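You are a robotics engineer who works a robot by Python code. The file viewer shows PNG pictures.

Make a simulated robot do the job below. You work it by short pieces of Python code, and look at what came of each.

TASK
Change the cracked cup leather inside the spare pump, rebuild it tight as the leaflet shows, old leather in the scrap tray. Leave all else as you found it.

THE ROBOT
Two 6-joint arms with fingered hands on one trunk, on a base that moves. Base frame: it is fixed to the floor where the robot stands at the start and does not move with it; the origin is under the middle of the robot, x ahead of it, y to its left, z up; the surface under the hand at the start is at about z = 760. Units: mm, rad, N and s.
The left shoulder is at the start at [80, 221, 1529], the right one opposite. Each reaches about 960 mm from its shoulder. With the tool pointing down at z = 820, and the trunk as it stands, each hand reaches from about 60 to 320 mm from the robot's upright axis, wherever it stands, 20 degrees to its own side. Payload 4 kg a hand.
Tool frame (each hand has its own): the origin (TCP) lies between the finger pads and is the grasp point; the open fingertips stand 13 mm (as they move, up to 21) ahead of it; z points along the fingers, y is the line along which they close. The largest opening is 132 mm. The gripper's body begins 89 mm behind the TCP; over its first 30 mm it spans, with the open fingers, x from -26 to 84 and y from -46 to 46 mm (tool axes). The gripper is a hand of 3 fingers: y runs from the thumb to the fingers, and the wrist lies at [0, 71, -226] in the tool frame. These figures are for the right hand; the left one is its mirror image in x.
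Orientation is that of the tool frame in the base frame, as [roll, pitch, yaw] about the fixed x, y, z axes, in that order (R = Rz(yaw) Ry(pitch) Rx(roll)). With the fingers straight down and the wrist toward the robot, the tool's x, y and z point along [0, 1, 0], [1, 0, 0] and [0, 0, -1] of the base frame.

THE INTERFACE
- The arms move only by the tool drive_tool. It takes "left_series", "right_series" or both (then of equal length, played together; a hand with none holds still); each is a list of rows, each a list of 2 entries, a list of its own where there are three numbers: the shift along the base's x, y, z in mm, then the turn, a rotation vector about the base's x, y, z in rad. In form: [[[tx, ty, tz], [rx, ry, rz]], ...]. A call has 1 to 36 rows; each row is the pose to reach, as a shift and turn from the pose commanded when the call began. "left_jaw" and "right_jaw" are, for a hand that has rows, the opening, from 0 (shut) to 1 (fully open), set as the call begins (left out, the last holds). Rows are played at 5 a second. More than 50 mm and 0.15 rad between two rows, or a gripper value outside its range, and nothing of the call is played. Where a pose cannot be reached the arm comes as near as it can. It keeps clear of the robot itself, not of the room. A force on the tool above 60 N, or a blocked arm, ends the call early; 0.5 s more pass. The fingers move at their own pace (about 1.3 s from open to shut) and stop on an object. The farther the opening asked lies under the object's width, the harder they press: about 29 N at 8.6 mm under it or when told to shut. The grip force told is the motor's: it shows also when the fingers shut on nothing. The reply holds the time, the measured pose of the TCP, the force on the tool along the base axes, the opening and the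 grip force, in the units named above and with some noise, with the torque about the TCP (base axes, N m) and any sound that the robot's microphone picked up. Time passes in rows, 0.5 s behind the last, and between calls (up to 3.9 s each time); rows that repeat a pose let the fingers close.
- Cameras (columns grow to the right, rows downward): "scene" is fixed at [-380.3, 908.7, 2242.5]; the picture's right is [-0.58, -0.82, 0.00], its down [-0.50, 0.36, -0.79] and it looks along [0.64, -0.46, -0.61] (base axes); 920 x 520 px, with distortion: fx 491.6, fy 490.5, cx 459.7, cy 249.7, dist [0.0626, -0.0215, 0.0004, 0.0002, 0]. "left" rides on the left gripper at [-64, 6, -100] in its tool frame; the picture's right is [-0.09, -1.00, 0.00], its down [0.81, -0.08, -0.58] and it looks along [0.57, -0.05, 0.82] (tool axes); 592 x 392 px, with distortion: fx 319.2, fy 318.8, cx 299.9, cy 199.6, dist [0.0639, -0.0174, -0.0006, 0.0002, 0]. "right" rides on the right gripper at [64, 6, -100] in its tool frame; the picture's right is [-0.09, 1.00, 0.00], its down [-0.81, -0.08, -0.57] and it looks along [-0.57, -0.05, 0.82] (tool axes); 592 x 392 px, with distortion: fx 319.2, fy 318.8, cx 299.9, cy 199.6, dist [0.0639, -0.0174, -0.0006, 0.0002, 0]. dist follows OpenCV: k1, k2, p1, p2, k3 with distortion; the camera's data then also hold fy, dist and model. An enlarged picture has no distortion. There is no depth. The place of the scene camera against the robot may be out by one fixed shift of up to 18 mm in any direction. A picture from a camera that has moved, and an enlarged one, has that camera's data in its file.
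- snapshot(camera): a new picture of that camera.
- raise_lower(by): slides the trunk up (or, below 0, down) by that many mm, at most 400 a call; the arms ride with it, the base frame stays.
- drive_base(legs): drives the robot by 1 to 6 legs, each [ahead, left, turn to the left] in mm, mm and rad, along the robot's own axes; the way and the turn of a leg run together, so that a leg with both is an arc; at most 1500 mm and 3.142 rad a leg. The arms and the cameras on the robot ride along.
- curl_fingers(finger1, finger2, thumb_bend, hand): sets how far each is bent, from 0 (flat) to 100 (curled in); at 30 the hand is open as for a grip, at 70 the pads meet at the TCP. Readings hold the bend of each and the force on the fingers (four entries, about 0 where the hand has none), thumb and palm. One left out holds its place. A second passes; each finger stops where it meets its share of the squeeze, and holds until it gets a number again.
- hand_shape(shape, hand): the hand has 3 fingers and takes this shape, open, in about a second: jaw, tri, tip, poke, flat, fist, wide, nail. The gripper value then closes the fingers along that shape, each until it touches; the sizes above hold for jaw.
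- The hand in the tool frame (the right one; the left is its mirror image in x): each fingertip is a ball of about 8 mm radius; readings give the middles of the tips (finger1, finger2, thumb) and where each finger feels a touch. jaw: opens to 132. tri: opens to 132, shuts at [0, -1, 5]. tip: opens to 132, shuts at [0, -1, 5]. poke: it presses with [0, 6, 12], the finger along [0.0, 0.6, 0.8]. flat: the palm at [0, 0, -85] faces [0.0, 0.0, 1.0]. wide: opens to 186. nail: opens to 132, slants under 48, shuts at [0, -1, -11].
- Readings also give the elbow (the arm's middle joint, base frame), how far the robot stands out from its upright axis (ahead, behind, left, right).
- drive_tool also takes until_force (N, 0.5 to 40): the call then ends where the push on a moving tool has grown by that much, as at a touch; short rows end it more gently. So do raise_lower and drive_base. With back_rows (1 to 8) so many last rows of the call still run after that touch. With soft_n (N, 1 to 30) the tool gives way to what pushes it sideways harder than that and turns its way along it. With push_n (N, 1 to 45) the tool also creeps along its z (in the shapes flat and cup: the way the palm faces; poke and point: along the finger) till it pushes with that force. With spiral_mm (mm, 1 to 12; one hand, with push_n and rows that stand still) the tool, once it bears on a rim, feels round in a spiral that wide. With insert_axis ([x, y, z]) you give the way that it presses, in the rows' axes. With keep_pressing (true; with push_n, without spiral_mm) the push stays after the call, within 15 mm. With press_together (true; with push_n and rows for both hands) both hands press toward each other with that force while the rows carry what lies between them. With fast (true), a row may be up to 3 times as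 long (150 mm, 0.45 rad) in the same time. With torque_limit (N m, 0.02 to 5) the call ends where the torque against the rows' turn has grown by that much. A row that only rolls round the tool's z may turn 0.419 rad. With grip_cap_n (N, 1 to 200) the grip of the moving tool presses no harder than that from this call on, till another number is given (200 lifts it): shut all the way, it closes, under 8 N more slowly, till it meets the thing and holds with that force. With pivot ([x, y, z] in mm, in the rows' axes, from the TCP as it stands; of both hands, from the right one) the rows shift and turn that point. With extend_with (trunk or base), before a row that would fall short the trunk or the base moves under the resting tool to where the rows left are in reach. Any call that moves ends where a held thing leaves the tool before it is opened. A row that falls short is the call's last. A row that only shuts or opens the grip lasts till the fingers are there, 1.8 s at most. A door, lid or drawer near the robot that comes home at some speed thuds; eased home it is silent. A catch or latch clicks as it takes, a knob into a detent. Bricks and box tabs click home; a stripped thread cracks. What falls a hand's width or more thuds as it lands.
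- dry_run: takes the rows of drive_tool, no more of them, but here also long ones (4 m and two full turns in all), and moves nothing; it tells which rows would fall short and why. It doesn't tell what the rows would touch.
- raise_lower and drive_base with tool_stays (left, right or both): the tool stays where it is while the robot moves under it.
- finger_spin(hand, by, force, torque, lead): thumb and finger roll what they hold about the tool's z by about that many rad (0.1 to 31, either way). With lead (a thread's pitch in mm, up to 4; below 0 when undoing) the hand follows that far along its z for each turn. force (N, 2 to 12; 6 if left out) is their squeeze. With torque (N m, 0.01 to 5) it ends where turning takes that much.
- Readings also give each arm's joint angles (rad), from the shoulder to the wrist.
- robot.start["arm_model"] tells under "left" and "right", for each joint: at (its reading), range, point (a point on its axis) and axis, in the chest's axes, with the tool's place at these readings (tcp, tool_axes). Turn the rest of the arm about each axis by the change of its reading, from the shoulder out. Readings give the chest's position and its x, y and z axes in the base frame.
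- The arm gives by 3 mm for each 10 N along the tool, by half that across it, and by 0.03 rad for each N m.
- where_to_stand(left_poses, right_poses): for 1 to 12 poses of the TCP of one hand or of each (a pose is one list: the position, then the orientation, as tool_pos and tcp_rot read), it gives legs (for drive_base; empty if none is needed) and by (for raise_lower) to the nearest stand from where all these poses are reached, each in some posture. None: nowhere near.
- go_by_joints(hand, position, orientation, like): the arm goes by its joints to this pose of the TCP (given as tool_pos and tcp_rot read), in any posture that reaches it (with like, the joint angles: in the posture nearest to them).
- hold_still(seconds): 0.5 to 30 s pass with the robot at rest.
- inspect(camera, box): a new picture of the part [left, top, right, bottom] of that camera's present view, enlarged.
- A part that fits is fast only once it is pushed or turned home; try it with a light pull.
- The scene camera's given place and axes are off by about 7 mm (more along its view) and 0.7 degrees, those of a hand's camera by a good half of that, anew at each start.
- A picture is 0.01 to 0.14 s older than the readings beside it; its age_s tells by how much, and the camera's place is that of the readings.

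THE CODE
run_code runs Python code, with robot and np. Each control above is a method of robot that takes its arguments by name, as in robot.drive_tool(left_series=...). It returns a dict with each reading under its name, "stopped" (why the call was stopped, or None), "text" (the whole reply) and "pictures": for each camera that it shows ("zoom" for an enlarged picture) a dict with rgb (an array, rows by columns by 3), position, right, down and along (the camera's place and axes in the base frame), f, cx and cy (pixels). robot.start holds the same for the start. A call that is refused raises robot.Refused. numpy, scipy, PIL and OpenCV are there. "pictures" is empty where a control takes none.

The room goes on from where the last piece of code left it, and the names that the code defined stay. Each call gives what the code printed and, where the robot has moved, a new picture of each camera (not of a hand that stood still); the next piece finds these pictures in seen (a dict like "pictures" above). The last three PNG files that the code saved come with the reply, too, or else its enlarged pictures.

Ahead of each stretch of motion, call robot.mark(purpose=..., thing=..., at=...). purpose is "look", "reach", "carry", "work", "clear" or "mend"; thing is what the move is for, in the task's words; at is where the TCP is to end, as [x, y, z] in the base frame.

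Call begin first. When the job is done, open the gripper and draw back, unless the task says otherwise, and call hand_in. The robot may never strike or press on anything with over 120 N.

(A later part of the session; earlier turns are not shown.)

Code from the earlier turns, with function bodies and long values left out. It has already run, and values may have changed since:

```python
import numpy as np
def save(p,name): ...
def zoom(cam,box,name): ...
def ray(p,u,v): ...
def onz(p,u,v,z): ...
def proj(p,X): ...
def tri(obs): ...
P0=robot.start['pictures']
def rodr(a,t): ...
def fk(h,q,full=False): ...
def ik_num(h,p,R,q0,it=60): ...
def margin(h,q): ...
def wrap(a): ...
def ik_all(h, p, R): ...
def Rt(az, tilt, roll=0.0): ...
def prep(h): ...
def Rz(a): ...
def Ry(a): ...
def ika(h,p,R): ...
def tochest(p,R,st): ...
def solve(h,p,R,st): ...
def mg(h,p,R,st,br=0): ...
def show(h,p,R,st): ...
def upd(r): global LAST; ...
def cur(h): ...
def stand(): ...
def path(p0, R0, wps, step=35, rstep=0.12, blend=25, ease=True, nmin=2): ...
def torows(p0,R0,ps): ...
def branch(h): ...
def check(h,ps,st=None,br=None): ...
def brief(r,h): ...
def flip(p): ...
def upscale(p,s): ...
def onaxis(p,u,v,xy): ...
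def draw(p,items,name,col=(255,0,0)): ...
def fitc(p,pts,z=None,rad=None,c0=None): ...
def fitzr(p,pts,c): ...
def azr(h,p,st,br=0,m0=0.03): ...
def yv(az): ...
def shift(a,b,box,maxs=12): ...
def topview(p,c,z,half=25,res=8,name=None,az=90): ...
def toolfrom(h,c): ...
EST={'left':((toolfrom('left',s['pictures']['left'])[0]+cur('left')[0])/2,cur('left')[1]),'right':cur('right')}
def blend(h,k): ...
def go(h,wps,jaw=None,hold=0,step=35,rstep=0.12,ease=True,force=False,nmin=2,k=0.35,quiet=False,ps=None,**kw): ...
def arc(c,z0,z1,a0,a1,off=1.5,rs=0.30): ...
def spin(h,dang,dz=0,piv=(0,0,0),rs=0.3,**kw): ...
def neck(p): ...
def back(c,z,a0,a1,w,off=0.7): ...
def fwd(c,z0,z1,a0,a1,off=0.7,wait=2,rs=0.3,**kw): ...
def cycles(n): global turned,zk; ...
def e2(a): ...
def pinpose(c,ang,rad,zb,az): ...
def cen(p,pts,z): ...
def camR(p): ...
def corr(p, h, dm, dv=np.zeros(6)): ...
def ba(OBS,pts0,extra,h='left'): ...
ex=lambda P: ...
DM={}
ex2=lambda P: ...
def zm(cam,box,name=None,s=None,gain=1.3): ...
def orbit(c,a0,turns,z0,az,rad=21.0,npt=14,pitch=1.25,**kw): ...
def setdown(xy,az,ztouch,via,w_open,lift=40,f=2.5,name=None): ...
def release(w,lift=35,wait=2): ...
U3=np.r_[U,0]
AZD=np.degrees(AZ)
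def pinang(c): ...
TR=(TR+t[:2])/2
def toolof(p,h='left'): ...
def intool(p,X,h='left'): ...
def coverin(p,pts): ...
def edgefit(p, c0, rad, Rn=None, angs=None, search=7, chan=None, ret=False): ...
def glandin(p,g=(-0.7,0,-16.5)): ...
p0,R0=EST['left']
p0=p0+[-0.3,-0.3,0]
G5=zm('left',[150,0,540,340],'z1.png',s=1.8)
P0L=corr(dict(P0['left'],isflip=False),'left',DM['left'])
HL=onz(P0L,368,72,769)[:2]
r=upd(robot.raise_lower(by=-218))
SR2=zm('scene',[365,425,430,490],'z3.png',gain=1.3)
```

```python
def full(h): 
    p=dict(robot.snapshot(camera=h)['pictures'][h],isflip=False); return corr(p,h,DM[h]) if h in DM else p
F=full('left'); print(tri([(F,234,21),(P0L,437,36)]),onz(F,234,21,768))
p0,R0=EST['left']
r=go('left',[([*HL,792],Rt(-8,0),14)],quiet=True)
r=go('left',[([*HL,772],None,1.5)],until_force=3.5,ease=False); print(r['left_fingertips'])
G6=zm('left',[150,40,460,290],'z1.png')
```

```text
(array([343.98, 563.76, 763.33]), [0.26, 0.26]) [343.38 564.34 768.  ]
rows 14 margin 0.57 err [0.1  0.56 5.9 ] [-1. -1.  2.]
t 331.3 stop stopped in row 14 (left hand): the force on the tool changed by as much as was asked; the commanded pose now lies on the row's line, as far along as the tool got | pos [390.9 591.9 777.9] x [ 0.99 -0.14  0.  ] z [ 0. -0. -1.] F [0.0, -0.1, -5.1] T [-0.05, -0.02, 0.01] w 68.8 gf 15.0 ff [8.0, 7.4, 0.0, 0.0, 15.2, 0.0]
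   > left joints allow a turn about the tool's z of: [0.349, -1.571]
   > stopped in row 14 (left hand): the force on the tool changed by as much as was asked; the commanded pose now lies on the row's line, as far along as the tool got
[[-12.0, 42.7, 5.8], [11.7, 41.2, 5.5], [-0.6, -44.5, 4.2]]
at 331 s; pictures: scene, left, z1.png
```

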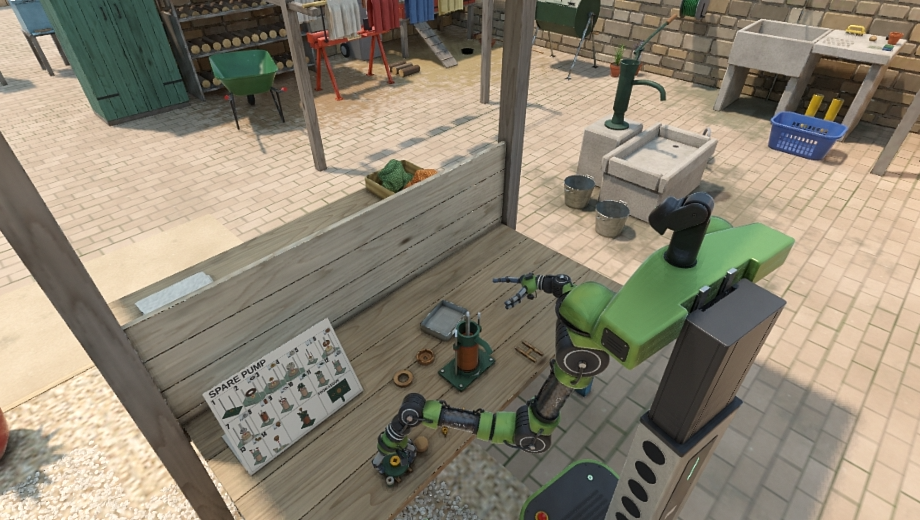

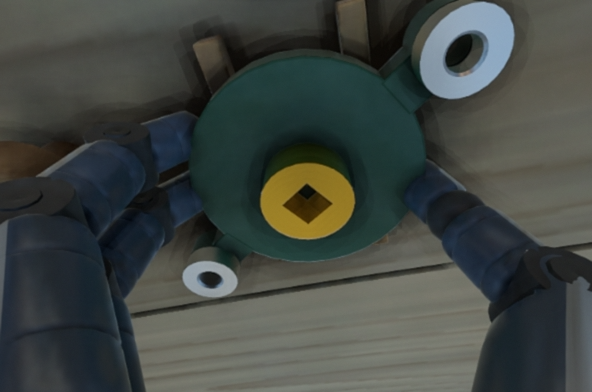

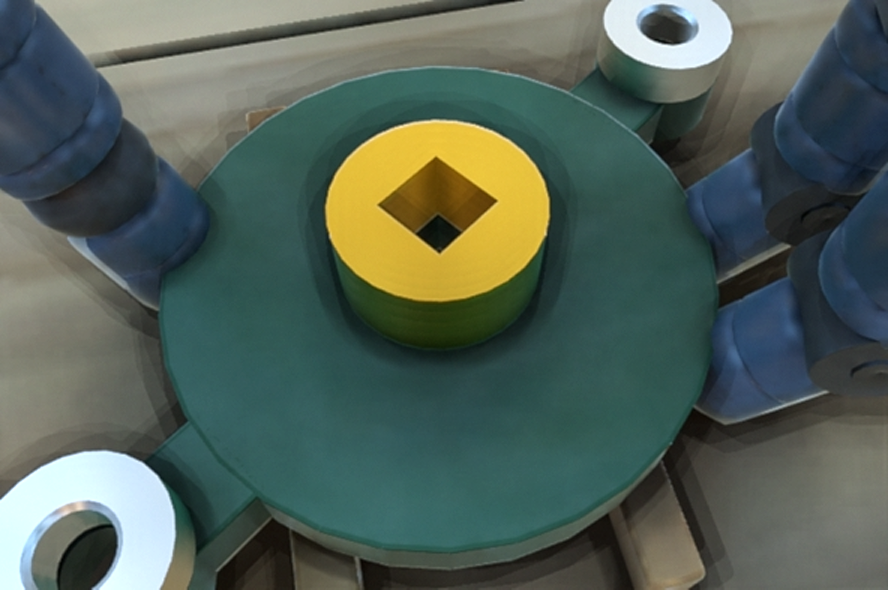

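```python
p0,R0=EST['left']; COV_AT=(p0.copy(),R0.copy())
robot.mark(purpose='clear',thing='pump cover',at=[391,592,830])
r=go('left',None,ps=[(p0-[0,0,0.7],R0)]*3+path(p0,R0,[(p0+[0,0,55],R0)],step=20),jaw=92/132)
G7=zm('left',[190,0,480,230],'z1.png')
S10=zm('scene',[440,300,500,395],'z3.png',gain=1.3)
S11=zm('scene',[445,303,495,350],'z2.png',gain=1.3)
S12=zm('scene',[443,345,493,392],gain=1.3)
```

```text
rows 7 margin 0.51 err [-0.2  0.1 -2.9] [ 1. -0.  0.]
t 334.4 stop None | pos [390.7 592.  830. ] x [ 0.99 -0.14  0.  ] z [ 0.  0. -1.] F [0.0, 0.2, 0.0] T [0.03, -0.01, 0.02] w 91.4 gf 0.0 ff [0.1, 0.0, 0.1, 0.1, 0.0, 0.0]
   > left joints allow a turn about the tool's z of: [0.349, -1.222]
at 334 s; pictures: scene, left, z1.png, z3.png, z2.png
```

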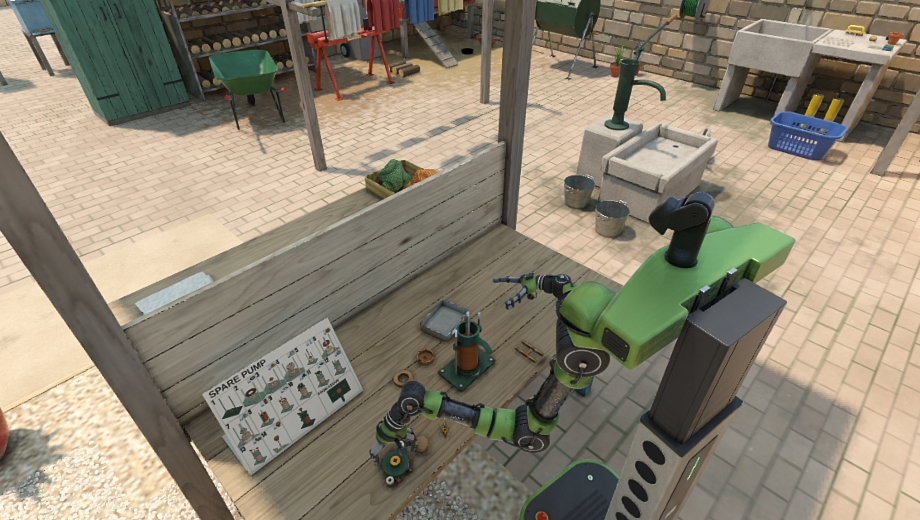

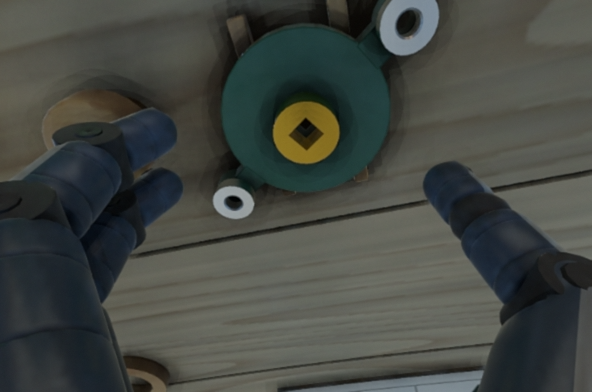

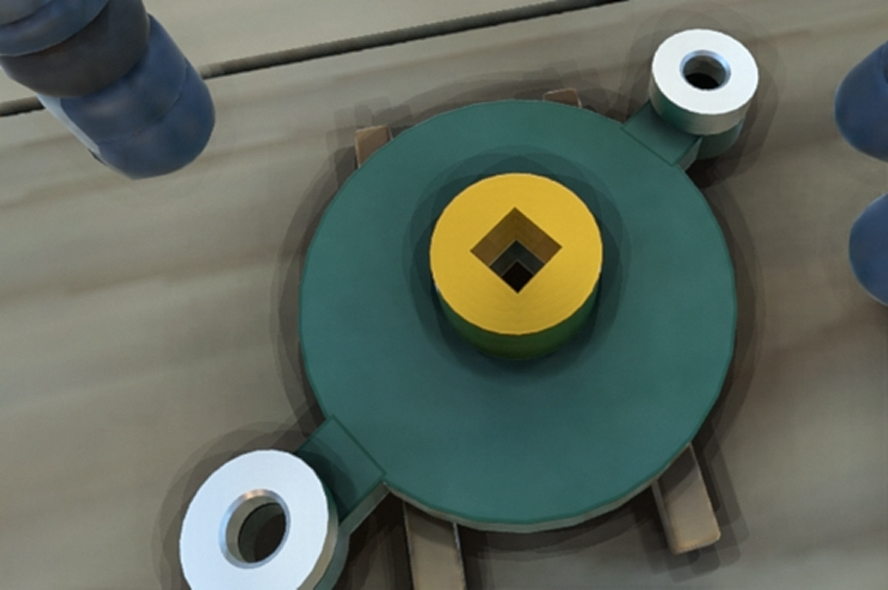

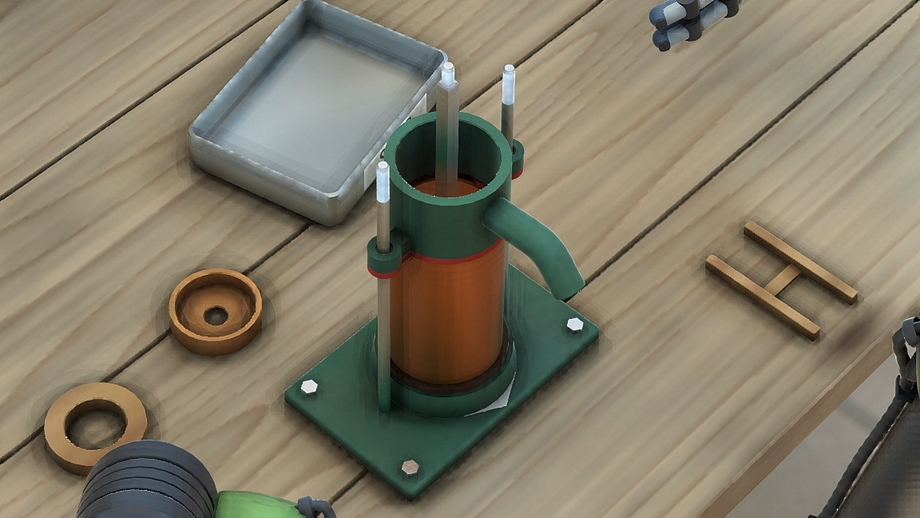

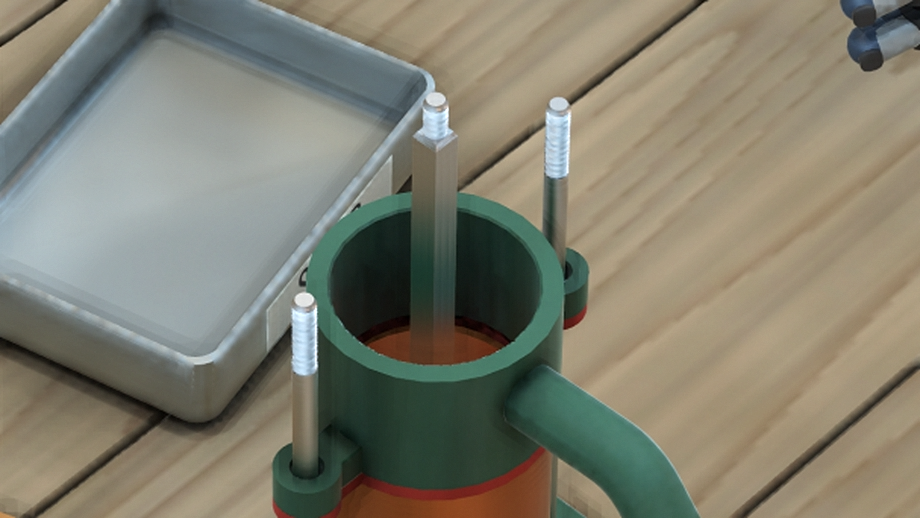

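```python
C=np.array([565.0,189.7])
RB=Rt(AZD,80,180); PB=np.r_[C,853]-5*RB[:,2]; print(PB)
robot.mark(purpose='reach',thing='pump barrel',at=PB.round().tolist())
r=go('right',[(PB-170*U3+[0,0,18],Rt(AZD-4,80,180)),(PB-95*U3,RB,22)],jaw=106/132,k=0.5)
R1=zm('right',[100,0,500,260],'z1.png',s=1.8)
S13=zm('scene',[440,295,520,390],'z3.png',gain=1.3)
```

```text
[565.92 184.86 853.87]
rows 9 margin 0.46 err [ 1.28 -0.35 -0.27] [-6.  1. -2.]
t 337.0 stop None | pos [585.   91.2 853.6] x [ 0.03 -0.18 -0.98] z [-0.18  0.97 -0.18] F [-0.6, -0.1, 0.5] T [-0.04, 0.01, -0.01] w 106.5 gf 0.1 ff [0.1, 0.0, 0.0, 0.1, 0.0, 0.0]
   > right joints allow a turn about the tool's z of: [2.094, -0.698]
at 337 s; pictures: scene, right, z1.png, z3.png
```

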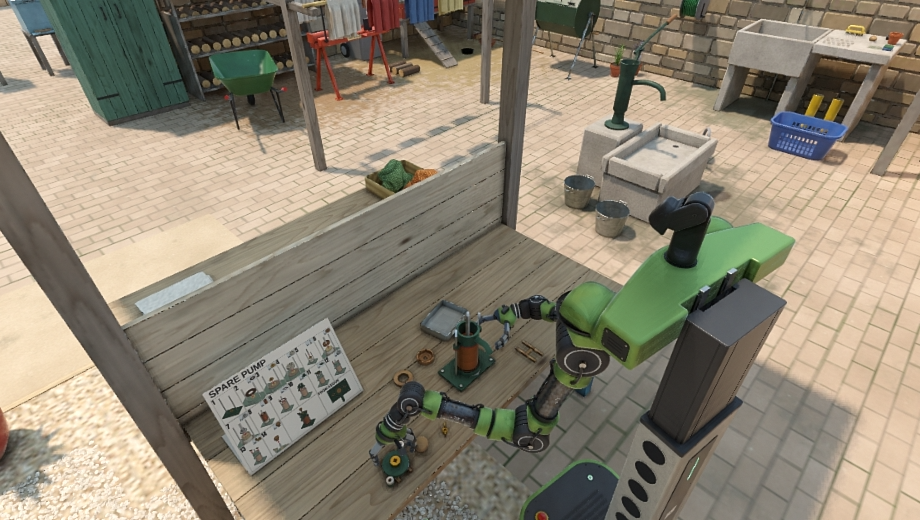

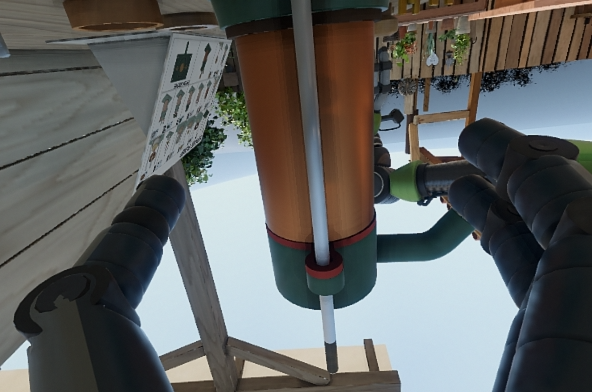

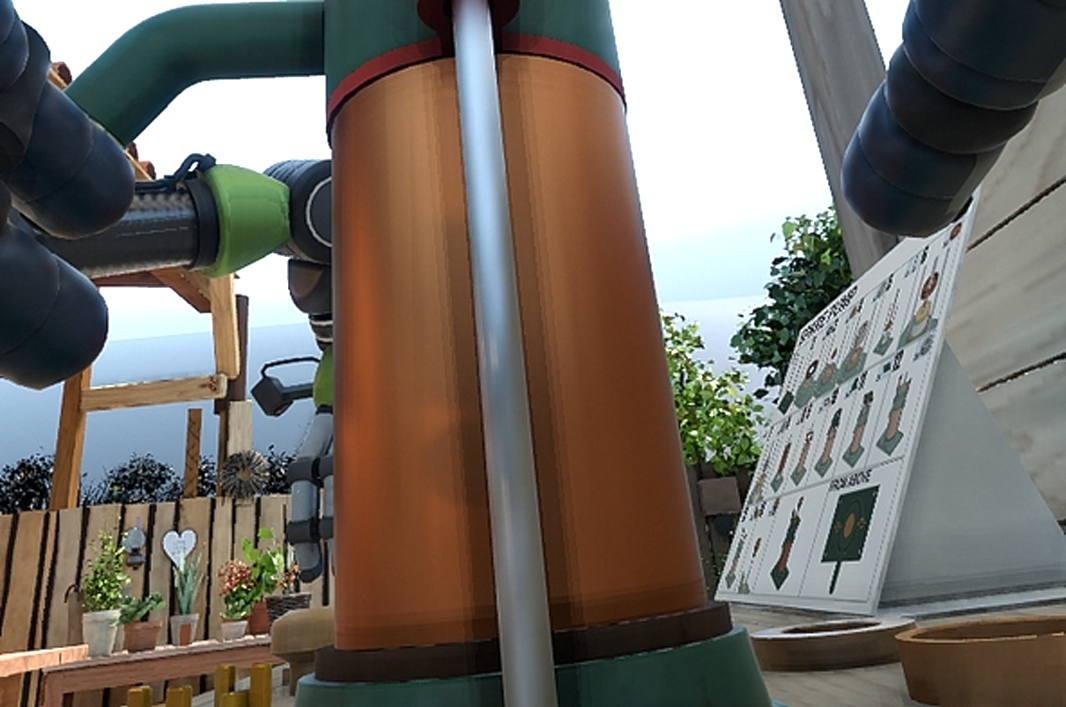

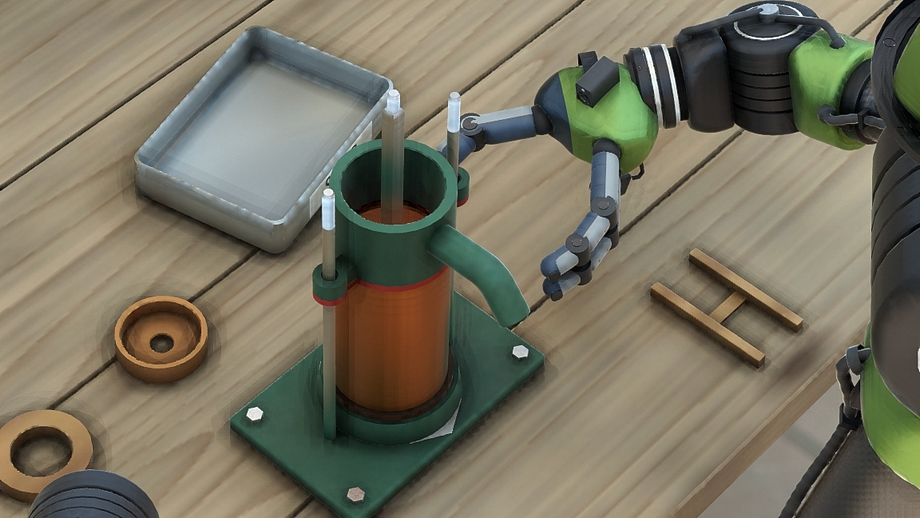

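```python
def cylfrom(p,l,rr,rad):
    (o,d1),(o,d2)=ray(p,*l),ray(p,*rr); a1=np.arctan2(d1[1],d1[0]); a2=np.arctan2(d2[1],d2[0]); m=(a1+a2)/2; D=rad/np.sin(abs(a1-a2)/2); return o[:2]+D*np.array([np.cos(m),np.sin(m)])
for l,rr in [((332,200),(640,200)),((335,550),(697,550))]: 
    c=cylfrom(R1,l,rr,39); print(c,intool(R1,np.r_[c,853],'right'))
print('tie',cylfrom(R1,(470,300),(516,300),4),TR)
r=go('right',[(PB,RB,16)],k=0.4,until_force=8)
r=go('right',None,hold=6,jaw=0,grip_cap_n=8,k=0.2); print(r['right_fingertips'],r.get('right_touch'),r.get('right_mean force'))
S13=zm('scene',[440,295,520,390],'z3.png',gain=1.3)
```

```text
[560.76 186.2 ] [-18.01   5.9   95.74]
[561.22 187.59] [-18.24   5.19  97.  ]
tie [571.86 126.99] [576.07 132.61]
rows 7 margin 0.42 err [-1.12 -1.46  1.03] [-0. -4. -1.]
t 341.4 stop None | pos [564.8 183.4 854.9] x [ 0.04 -0.17 -0.98] z [-0.18  0.97 -0.17] F [-0.6, 0.0, 0.1] T [-0.03, 0.0, -0.04] w 106.5 gf 0.0 ff [0.0, 0.1, 0.1, 0.0, 0.0, 0.0]
   > right joints allow a turn about the tool's z of: [1.92, -0.698]
rows 6 margin 0.43 err [-0.67 -1.08 -0.08] [ 3. -1.  1.]
t 344.0 stop None | pos [564.8 183.2 854.2] x [ 0.04 -0.17 -0.98] z [-0.18  0.97 -0.17] F [0.9, -3.0, -0.4] T [0.02, -0.05, 0.04] w 67.1 gf 8.3 ff [4.3, 4.3, 0.0, 0.1, 8.5, 0.0]
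   > right joints allow a turn about the tool's z of: [1.92, -0.698]
[[12.2, 40.2, 5.1], [-12.6, 40.9, 4.5], [-1.2, -43.8, 4.0]] [[11.5, 36.3, 6.7], [-12.3, 37.9, 6.0], [0.4, -40.9, 3.7]] [0.43, -1.88, 0.13]
at 344 s; pictures: scene, right, z3.png
```

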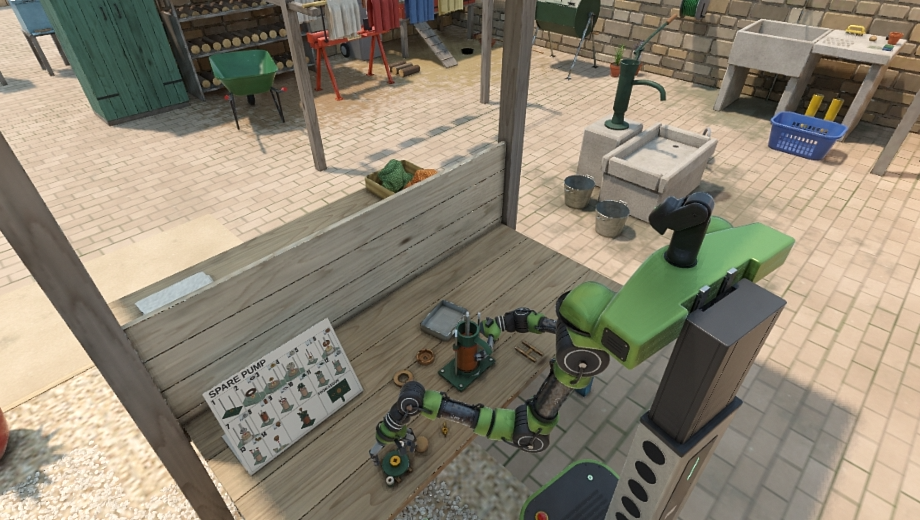

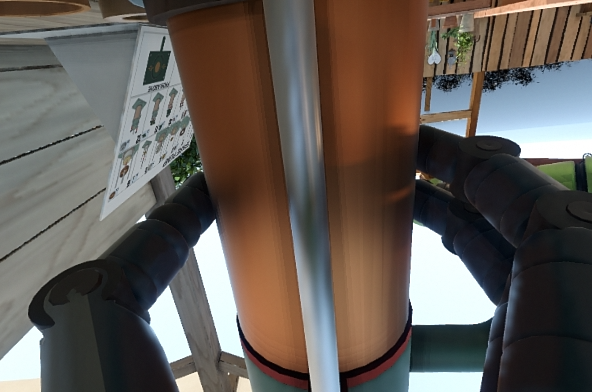

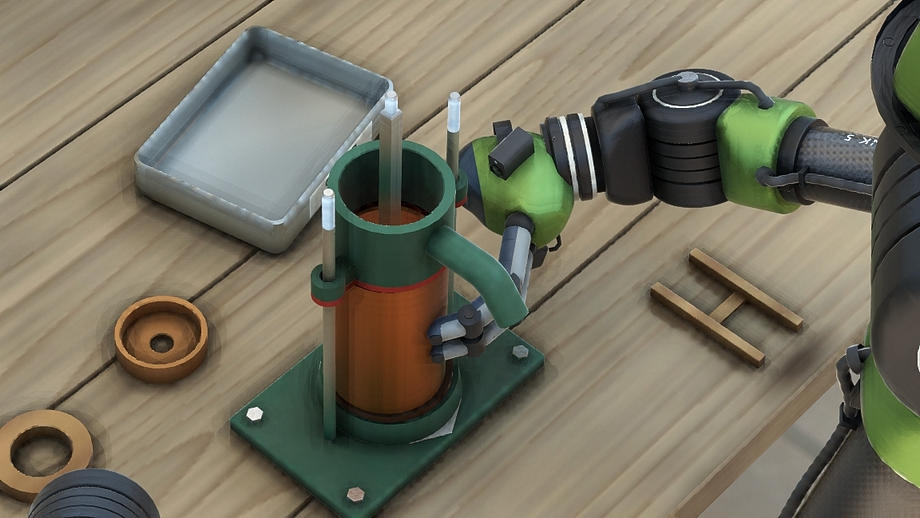

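```python
p0,R0=EST['right']; print(p0)
pg=p0+4.0*U3-0.8*R0[:,1]
r=go('right',None,ps=[(p0,R0),(p0,R0),((p0+pg)/2,R0),(pg,R0),(pg,R0)],jaw=76/132,k=0.2)
r=go('right',None,hold=8,jaw=0,grip_cap_n=20,k=0.0); print(r['right_fingertips'],r.get('right_touch'),r.get('right_mean force'))
S14=zm('scene',[440,295,520,390],'z3.png',gain=1.3)
R2=zm('right',[130,0,480,392],'z1.png',s=1.8)
```

```text
[565.34 184.06 854.26]
rows 5 margin 0.42 err [-0.48 -0.14  0.73] [ 2. -1. -2.]
t 345.6 stop None | pos [564.9 188.  855. ] x [ 0.04 -0.17 -0.98] z [-0.18  0.97 -0.17] F [-0.2, -0.7, -0.8] T [-0.01, 0.02, 0.0] w 76.3 gf 0.0 ff [0.4, 0.3, 0.1, 0.0, 0.4, 0.0]
   > right joints allow a turn about the tool's z of: [1.92, -0.524]
rows 8 margin 0.42 err [ 1.42 -7.11 -0.61] [ 3.  0. -1.]
t 347.8 stop None | pos [566.7 181.  853.8] x [ 0.03 -0.17 -0.98] z [-0.18  0.97 -0.17] F [4.4, -8.7, 0.2] T [0.07, 0.05, 0.11] w 64.4 gf 19.8 ff [8.1, 9.8, 0.1, 0.0, 20.3, 0.1]
   > right joints allow a turn about the tool's z of: [1.92, -0.524]
[[12.1, 41.8, 5.8], [-12.1, 40.6, 3.4], [0.1, -40.7, 2.7]] [[11.4, 37.7, 5.4], [-11.5, 38.7, 4.4], [-0.5, -38.4, 2.4]] [1.74, -5.87, 0.49]
at 348 s; pictures: scene, z3.png, z1.png
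```

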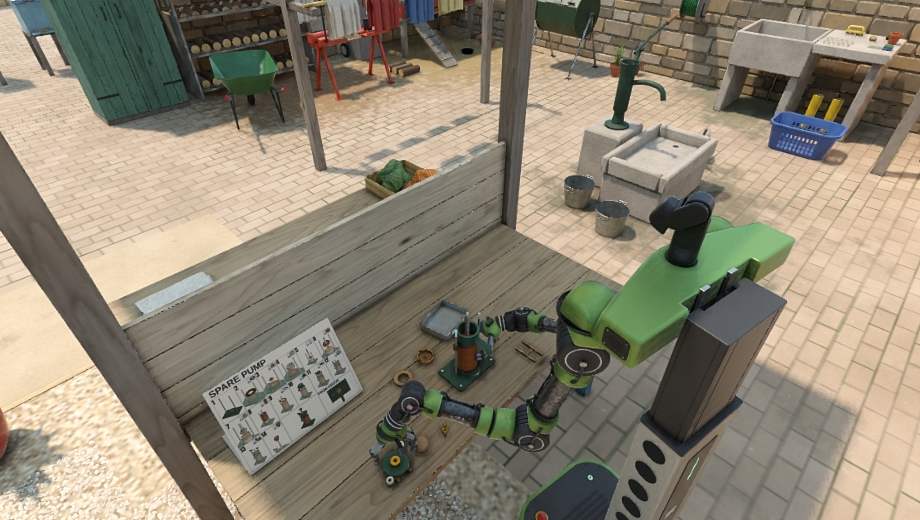

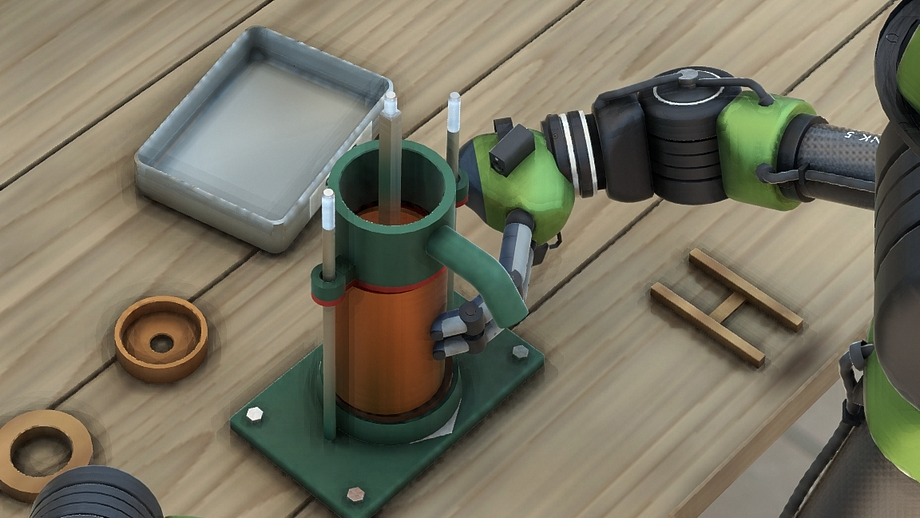

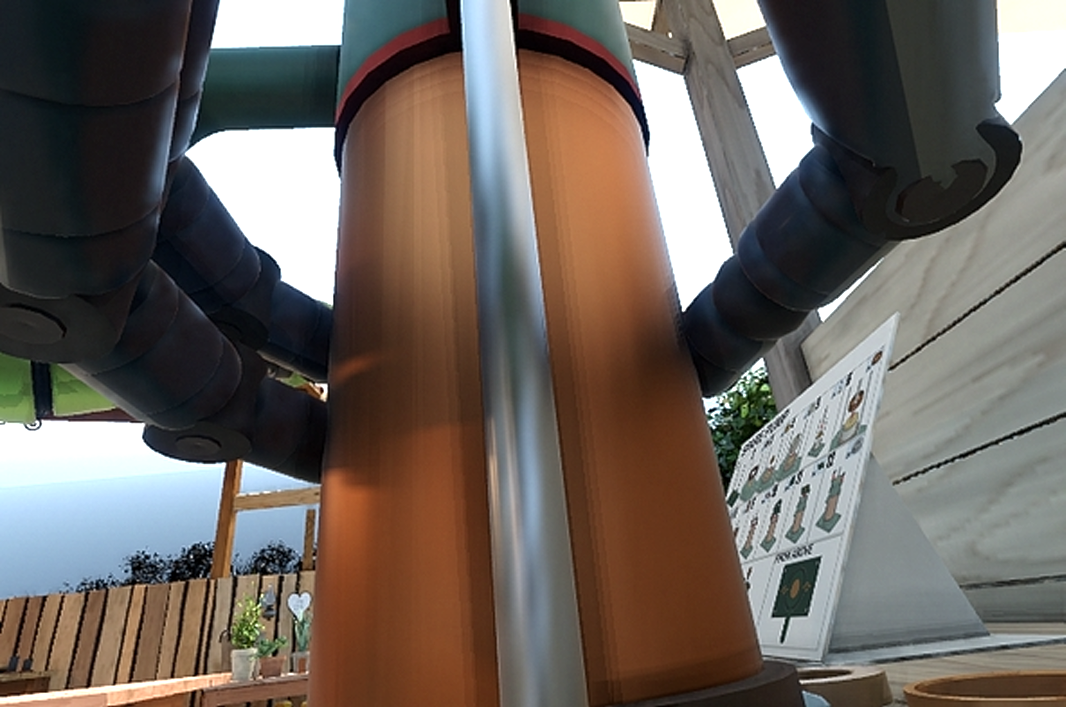

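```python
def cyl_in(p,L,Rr,rad,h='right'):
    # axis of a cylinder from its two silhouette lines; returns point nearest TCP and direction in the tool frame
    ns=[]
    for a,b in (L,Rr):
        o,d1=ray(p,*a);_,d2=ray(p,*b);n=np.cross(d1,d2);ns.append(n/np.linalg.norm(n))
    _,dm=ray(p,*np.mean([*L,*Rr],0)); ns=[n*np.sign(n@dm) for n in ns]
    ax=np.cross(ns[0],ns[1]);ax/=np.linalg.norm(ax);ax*=np.sign(ax[2])
    X=np.linalg.solve(np.array([ns[0],ns[1],ax]),[rad,rad,0])+o
    t,R=toolof(p,h); X=X+ax*((t-X)@ax); return X,ax,R.T@(X-t),R.T@ax
for rad in (38.5,):
    print('R1',cyl_in(R1,((332,200),(335,600)),((640,200),(705,600)),rad))
    print('R2',cyl_in(R2,((341,200),(310,680)),((651,200),(757,650)),rad))
print('tie R1',cyl_in(R1,((456,60),(503,690)),((495,60),(555,690)),4))
print('tie R2',cyl_in(R2,((462,60),(500,690)),((520,60),(590,690)),4))
r=upd(robot.hold_still(seconds=0.5)); brief(r,'right'); print(r['right_fingertips'],r.get('right_touch'),EST['right'][0])
```

```text
R1 (array([561.45, 184.33, 853.36]), array([-0.01, -0.02,  1.  ]), array([-18.03,   5.57,  93.74]), array([-0.98,  0.01, -0.19]))
R2 (array([560.18, 192.92, 853.97]), array([-0.02,  0.02,  1.  ]), array([-1.72,  5.4 , 11.92]), array([-0.99,  0.01, -0.15]))
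tie R1 (array([571.06, 133.93, 852.98]), array([-0.  , -0.02,  1.  ]), array([-8.66,  5.44, 43.29]), array([-0.98,  0.01, -0.2 ]))
tie R2 (array([572.51, 130.2 , 851.58]), array([ 0.  , -0.05,  1.  ]), array([ 11.32,   4.77, -50.69]), array([-0.98,  0.01, -0.22]))
t 348.4 stop None | pos [566.8 181.5 853.8] x [ 0.04 -0.17 -0.98] z [-0.18  0.97 -0.17] F [4.1, -14.5, 0.5] T [0.03, 0.03, 0.01] w 63.9 gf 19.5 ff [10.5, 11.2, 0.0, 0.1, 23.3, 0.1]
[[11.5, 39.4, 5.2], [-12.1, 40.6, 3.4], [0.1, -40.7, 2.7]] [[11.1, 37.9, 4.8], [-12.3, 38.8, 4.7], [-0.7, -37.6, 3.2]] [565.28 188.11 854.41]
at 348 s; pictures: scene
```

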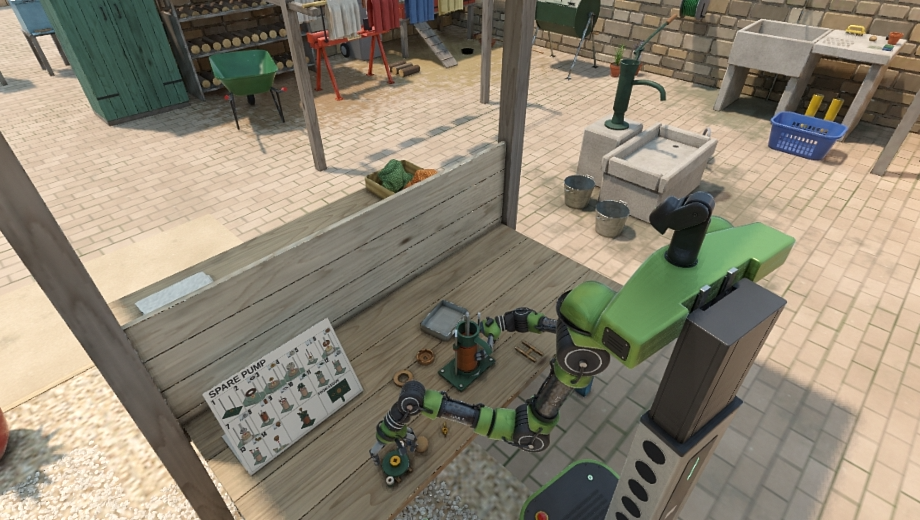

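```python
p0,R0=EST['right']; pg=p0+np.array([1.3,-6.0,0])
r=go('right',None,ps=[((p0+pg)/2,R0)]+[(pg,R0)]*5,k=0.0); print(r['right_fingertips'],r.get('right_touch'),r.get('right_mean force'))
R3=zm('right',[130,0,480,392],'z1.png',s=1.8)
S15=zm('scene',[440,295,520,390],'z3.png',gain=1.3)
```

```text
rows 6 margin 0.42 err [ 0.52 -4.71 -0.31] [ 0.  1. -2.]
t 350.0 stop None | pos [567.1 177.4 854.1] x [ 0.03 -0.17 -0.98] z [-0.18  0.97 -0.17] F [2.9, -9.7, 1.8] T [0.0, 0.02, -0.01] w 63.2 gf 19.6 ff [7.3, 8.1, 0.0, 0.0, 17.5, 0.0]
   > right joints allow a turn about the tool's z of: [1.92, -0.524]
[[12.5, 39.2, 4.6], [-11.7, 39.8, 4.7], [0.1, -40.7, 2.7]] [[11.1, 37.6, 5.2], [-11.9, 38.4, 4.7], [0.8, -38.4, 4.2]] [2.95, -10.79, 1.05]
at 350 s; pictures: scene, right, z1.png, z3.png
```

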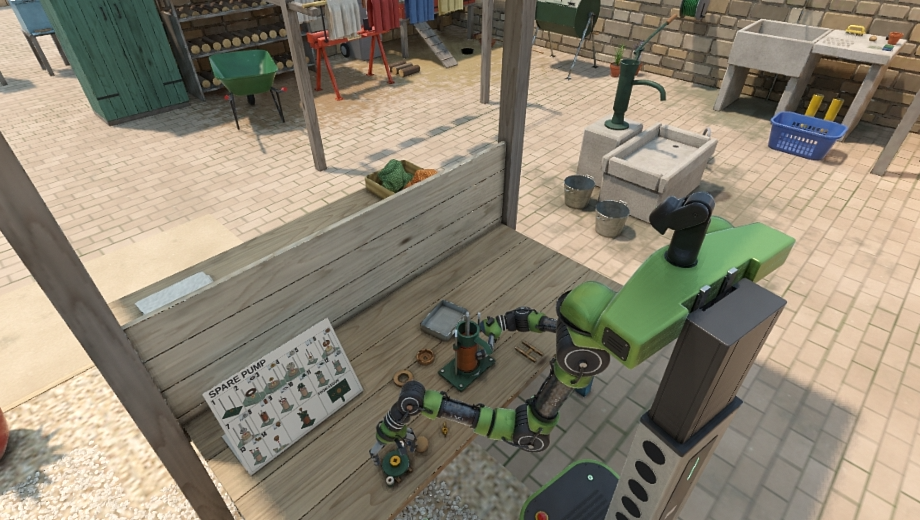

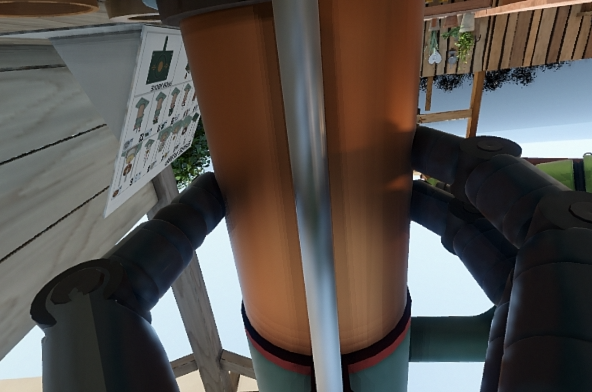

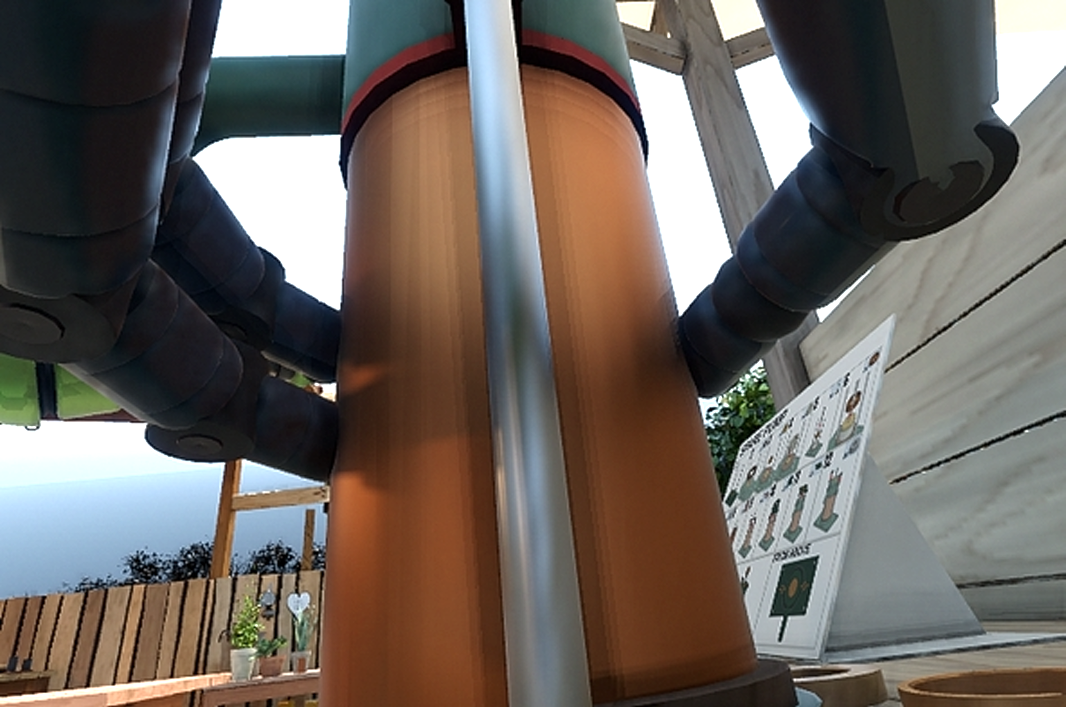

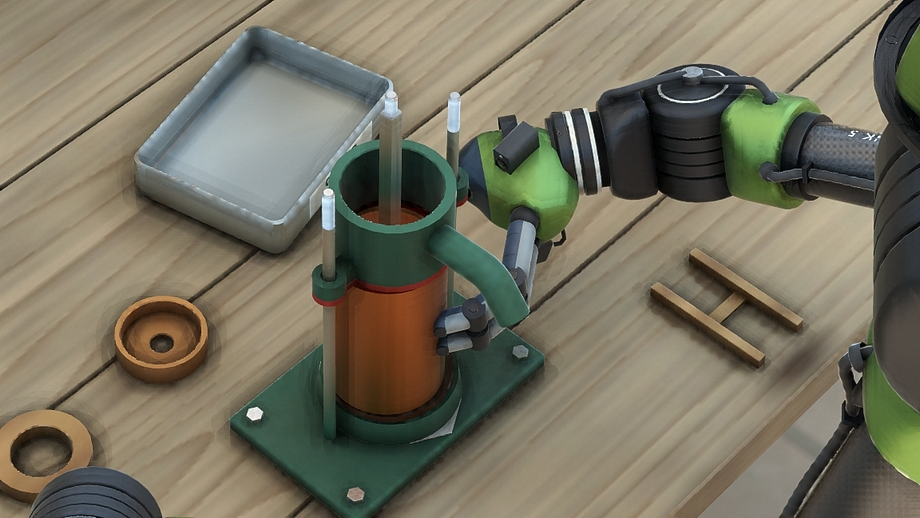

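```python
robot.mark(purpose='mend',thing='pump barrel',at=[564,190,854])
p0,R0=EST['right']; print(p0)
r=go('right',None,hold=4,jaw=88/132,k=0.4); print(r['right_fingertips'])
p0,R0=EST['right']
pg=np.array([564.2,190.5,854.0])
r=go('right',[(pg,RB,4)],hold=2,k=0.4,until_force=6)
R3=zm('right',[130,0,480,392],'z1.png',s=1.8)
S15=zm('scene',[443,345,493,392],'z3.png',gain=1.3); save(S12,'z2.png')
```

```text
[566.58 182.11 854.41]
rows 4 margin 0.43 err [ 0.12 -5.11 -1.01] [ 0. -1. -2.]
t 352.2 stop None | pos [566.7 177.  853.4] x [ 0.04 -0.17 -0.98] z [-0.18  0.97 -0.17] F [0.0, 0.6, 0.6] T [-0.02, 0.0, 0.03] w 88.0 gf 0.0 ff [0.0, 0.0, 0.0, 0.0, 0.0, 0.0]
   > right joints allow a turn about the tool's z of: [1.92, -0.698]
[[12.2, 51.5, 5.8], [-12.0, 51.9, 4.8], [0.1, -53.3, 3.8]]
rows 6 margin 0.42 err [0.3 2.6 0.6] [ 1. -3. -2.]
t 353.6 stop None | pos [564.5 193.1 854.6] x [ 0.04 -0.17 -0.98] z [-0.18  0.97 -0.17] F [-0.9, 0.2, 0.6] T [-0.04, -0.02, -0.03] w 88.0 gf 0.0 ff [0.0, 0.1, 0.0, 0.0, 0.0, 0.1]
   > right joints allow a turn about the tool's z of: [1.92, -0.524]
at 354 s; pictures: scene, right, z1.png, z3.png, z2.png
```

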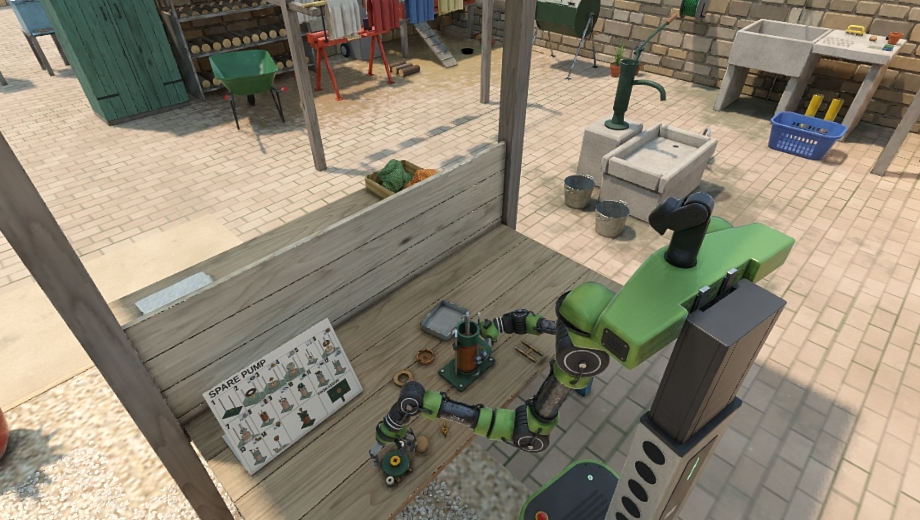

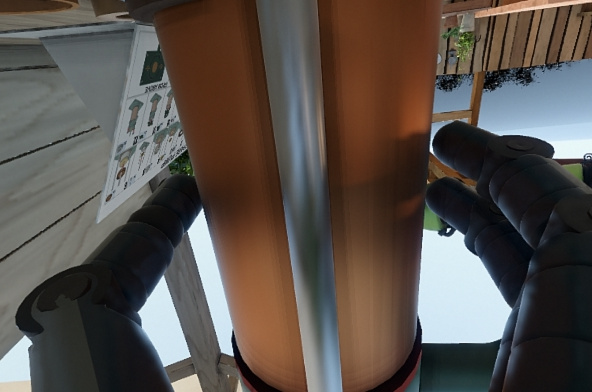

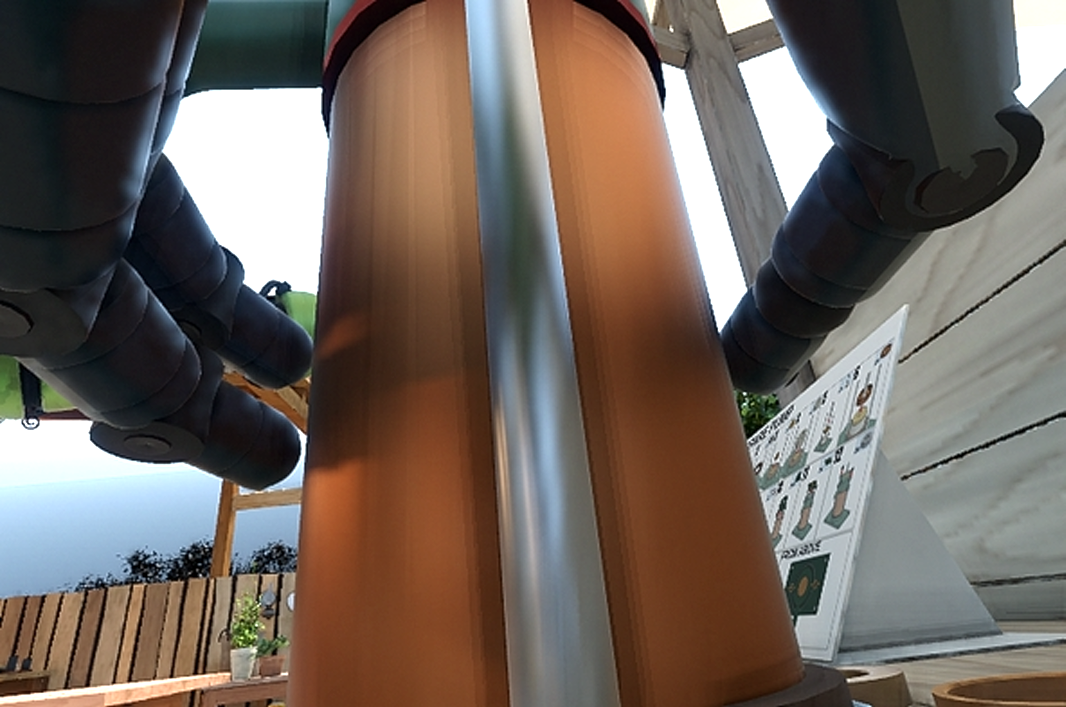

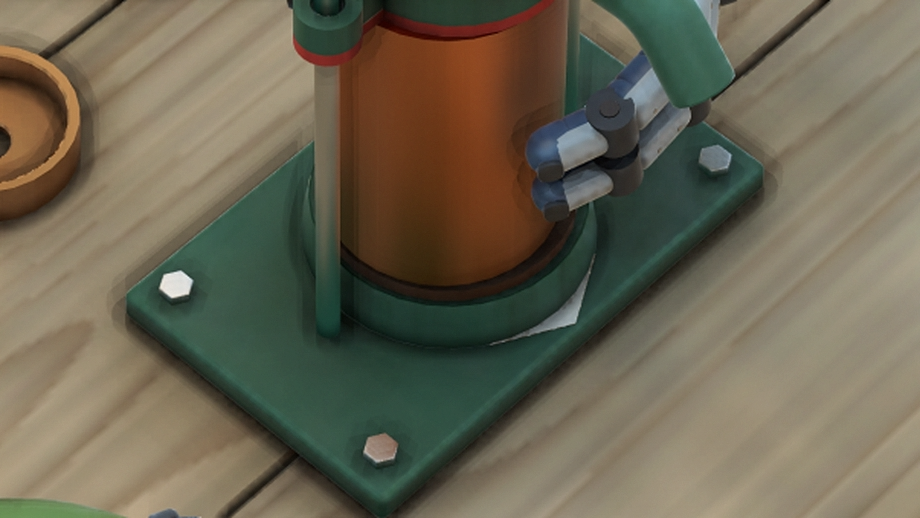

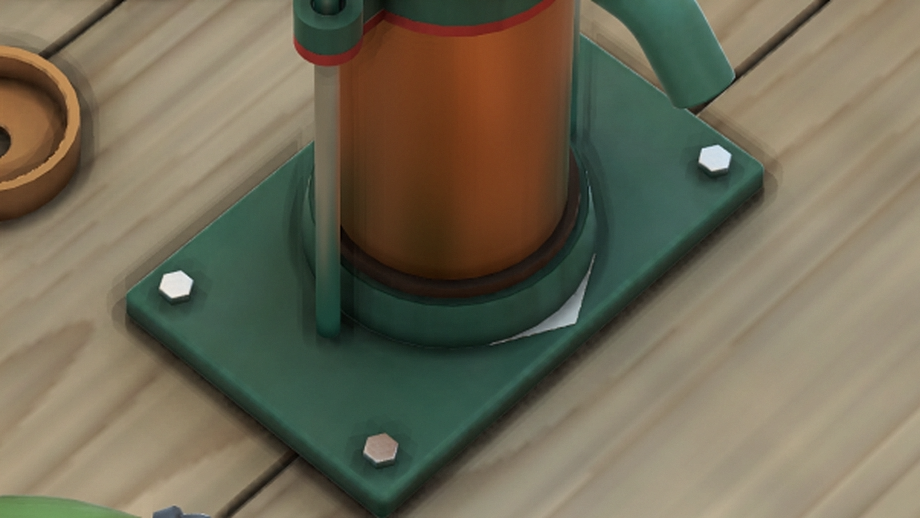

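```python
blend('right',0.6); print(EST['right'][0])
r=go('right',None,hold=7,jaw=67/132,grip_cap_n=10,k=0.0); print(r['right_fingertips'],r.get('right_touch'),r.get('right_mean force'))
R4=zm('right',[130,0,480,392],'z1.png',s=1.8)
S16=zm('scene',[443,345,493,392],'z3.png',gain=1.3)
print(shift(S12,S15,(400,262,500,292)),shift(S12,S16,(400,262,500,292)))
```

```text
[564.43 192.48 854.46]
rows 7 margin 0.42 err [ 0.37  1.62 -0.16] [-0.  3.  0.]
t 356.2 stop None | pos [564.8 194.1 854.3] x [ 0.03 -0.17 -0.98] z [-0.18  0.97 -0.17] F [1.3, 1.6, 1.0] T [0.02, 0.01, -0.02] w 66.3 gf 4.7 ff [3.4, 3.8, 0.0, 0.0, 8.3, 0.1]
   > right joints allow a turn about the tool's z of: [1.92, -0.524]
[[12.9, 42.4, 4.9], [-12.2, 40.5, 4.6], [0.0, -42.6, 3.9]] [[12.3, 39.2, 3.9], [-11.1, 37.8, 4.5], [0.3, -37.9, 2.9]] [0.88, 2.08, 0.41]
(array([-4.87,  6.1 ]), 0.93) (array([-0.94,  4.55]), 0.952)
at 356 s; pictures: scene, right, z1.png, z3.png
```

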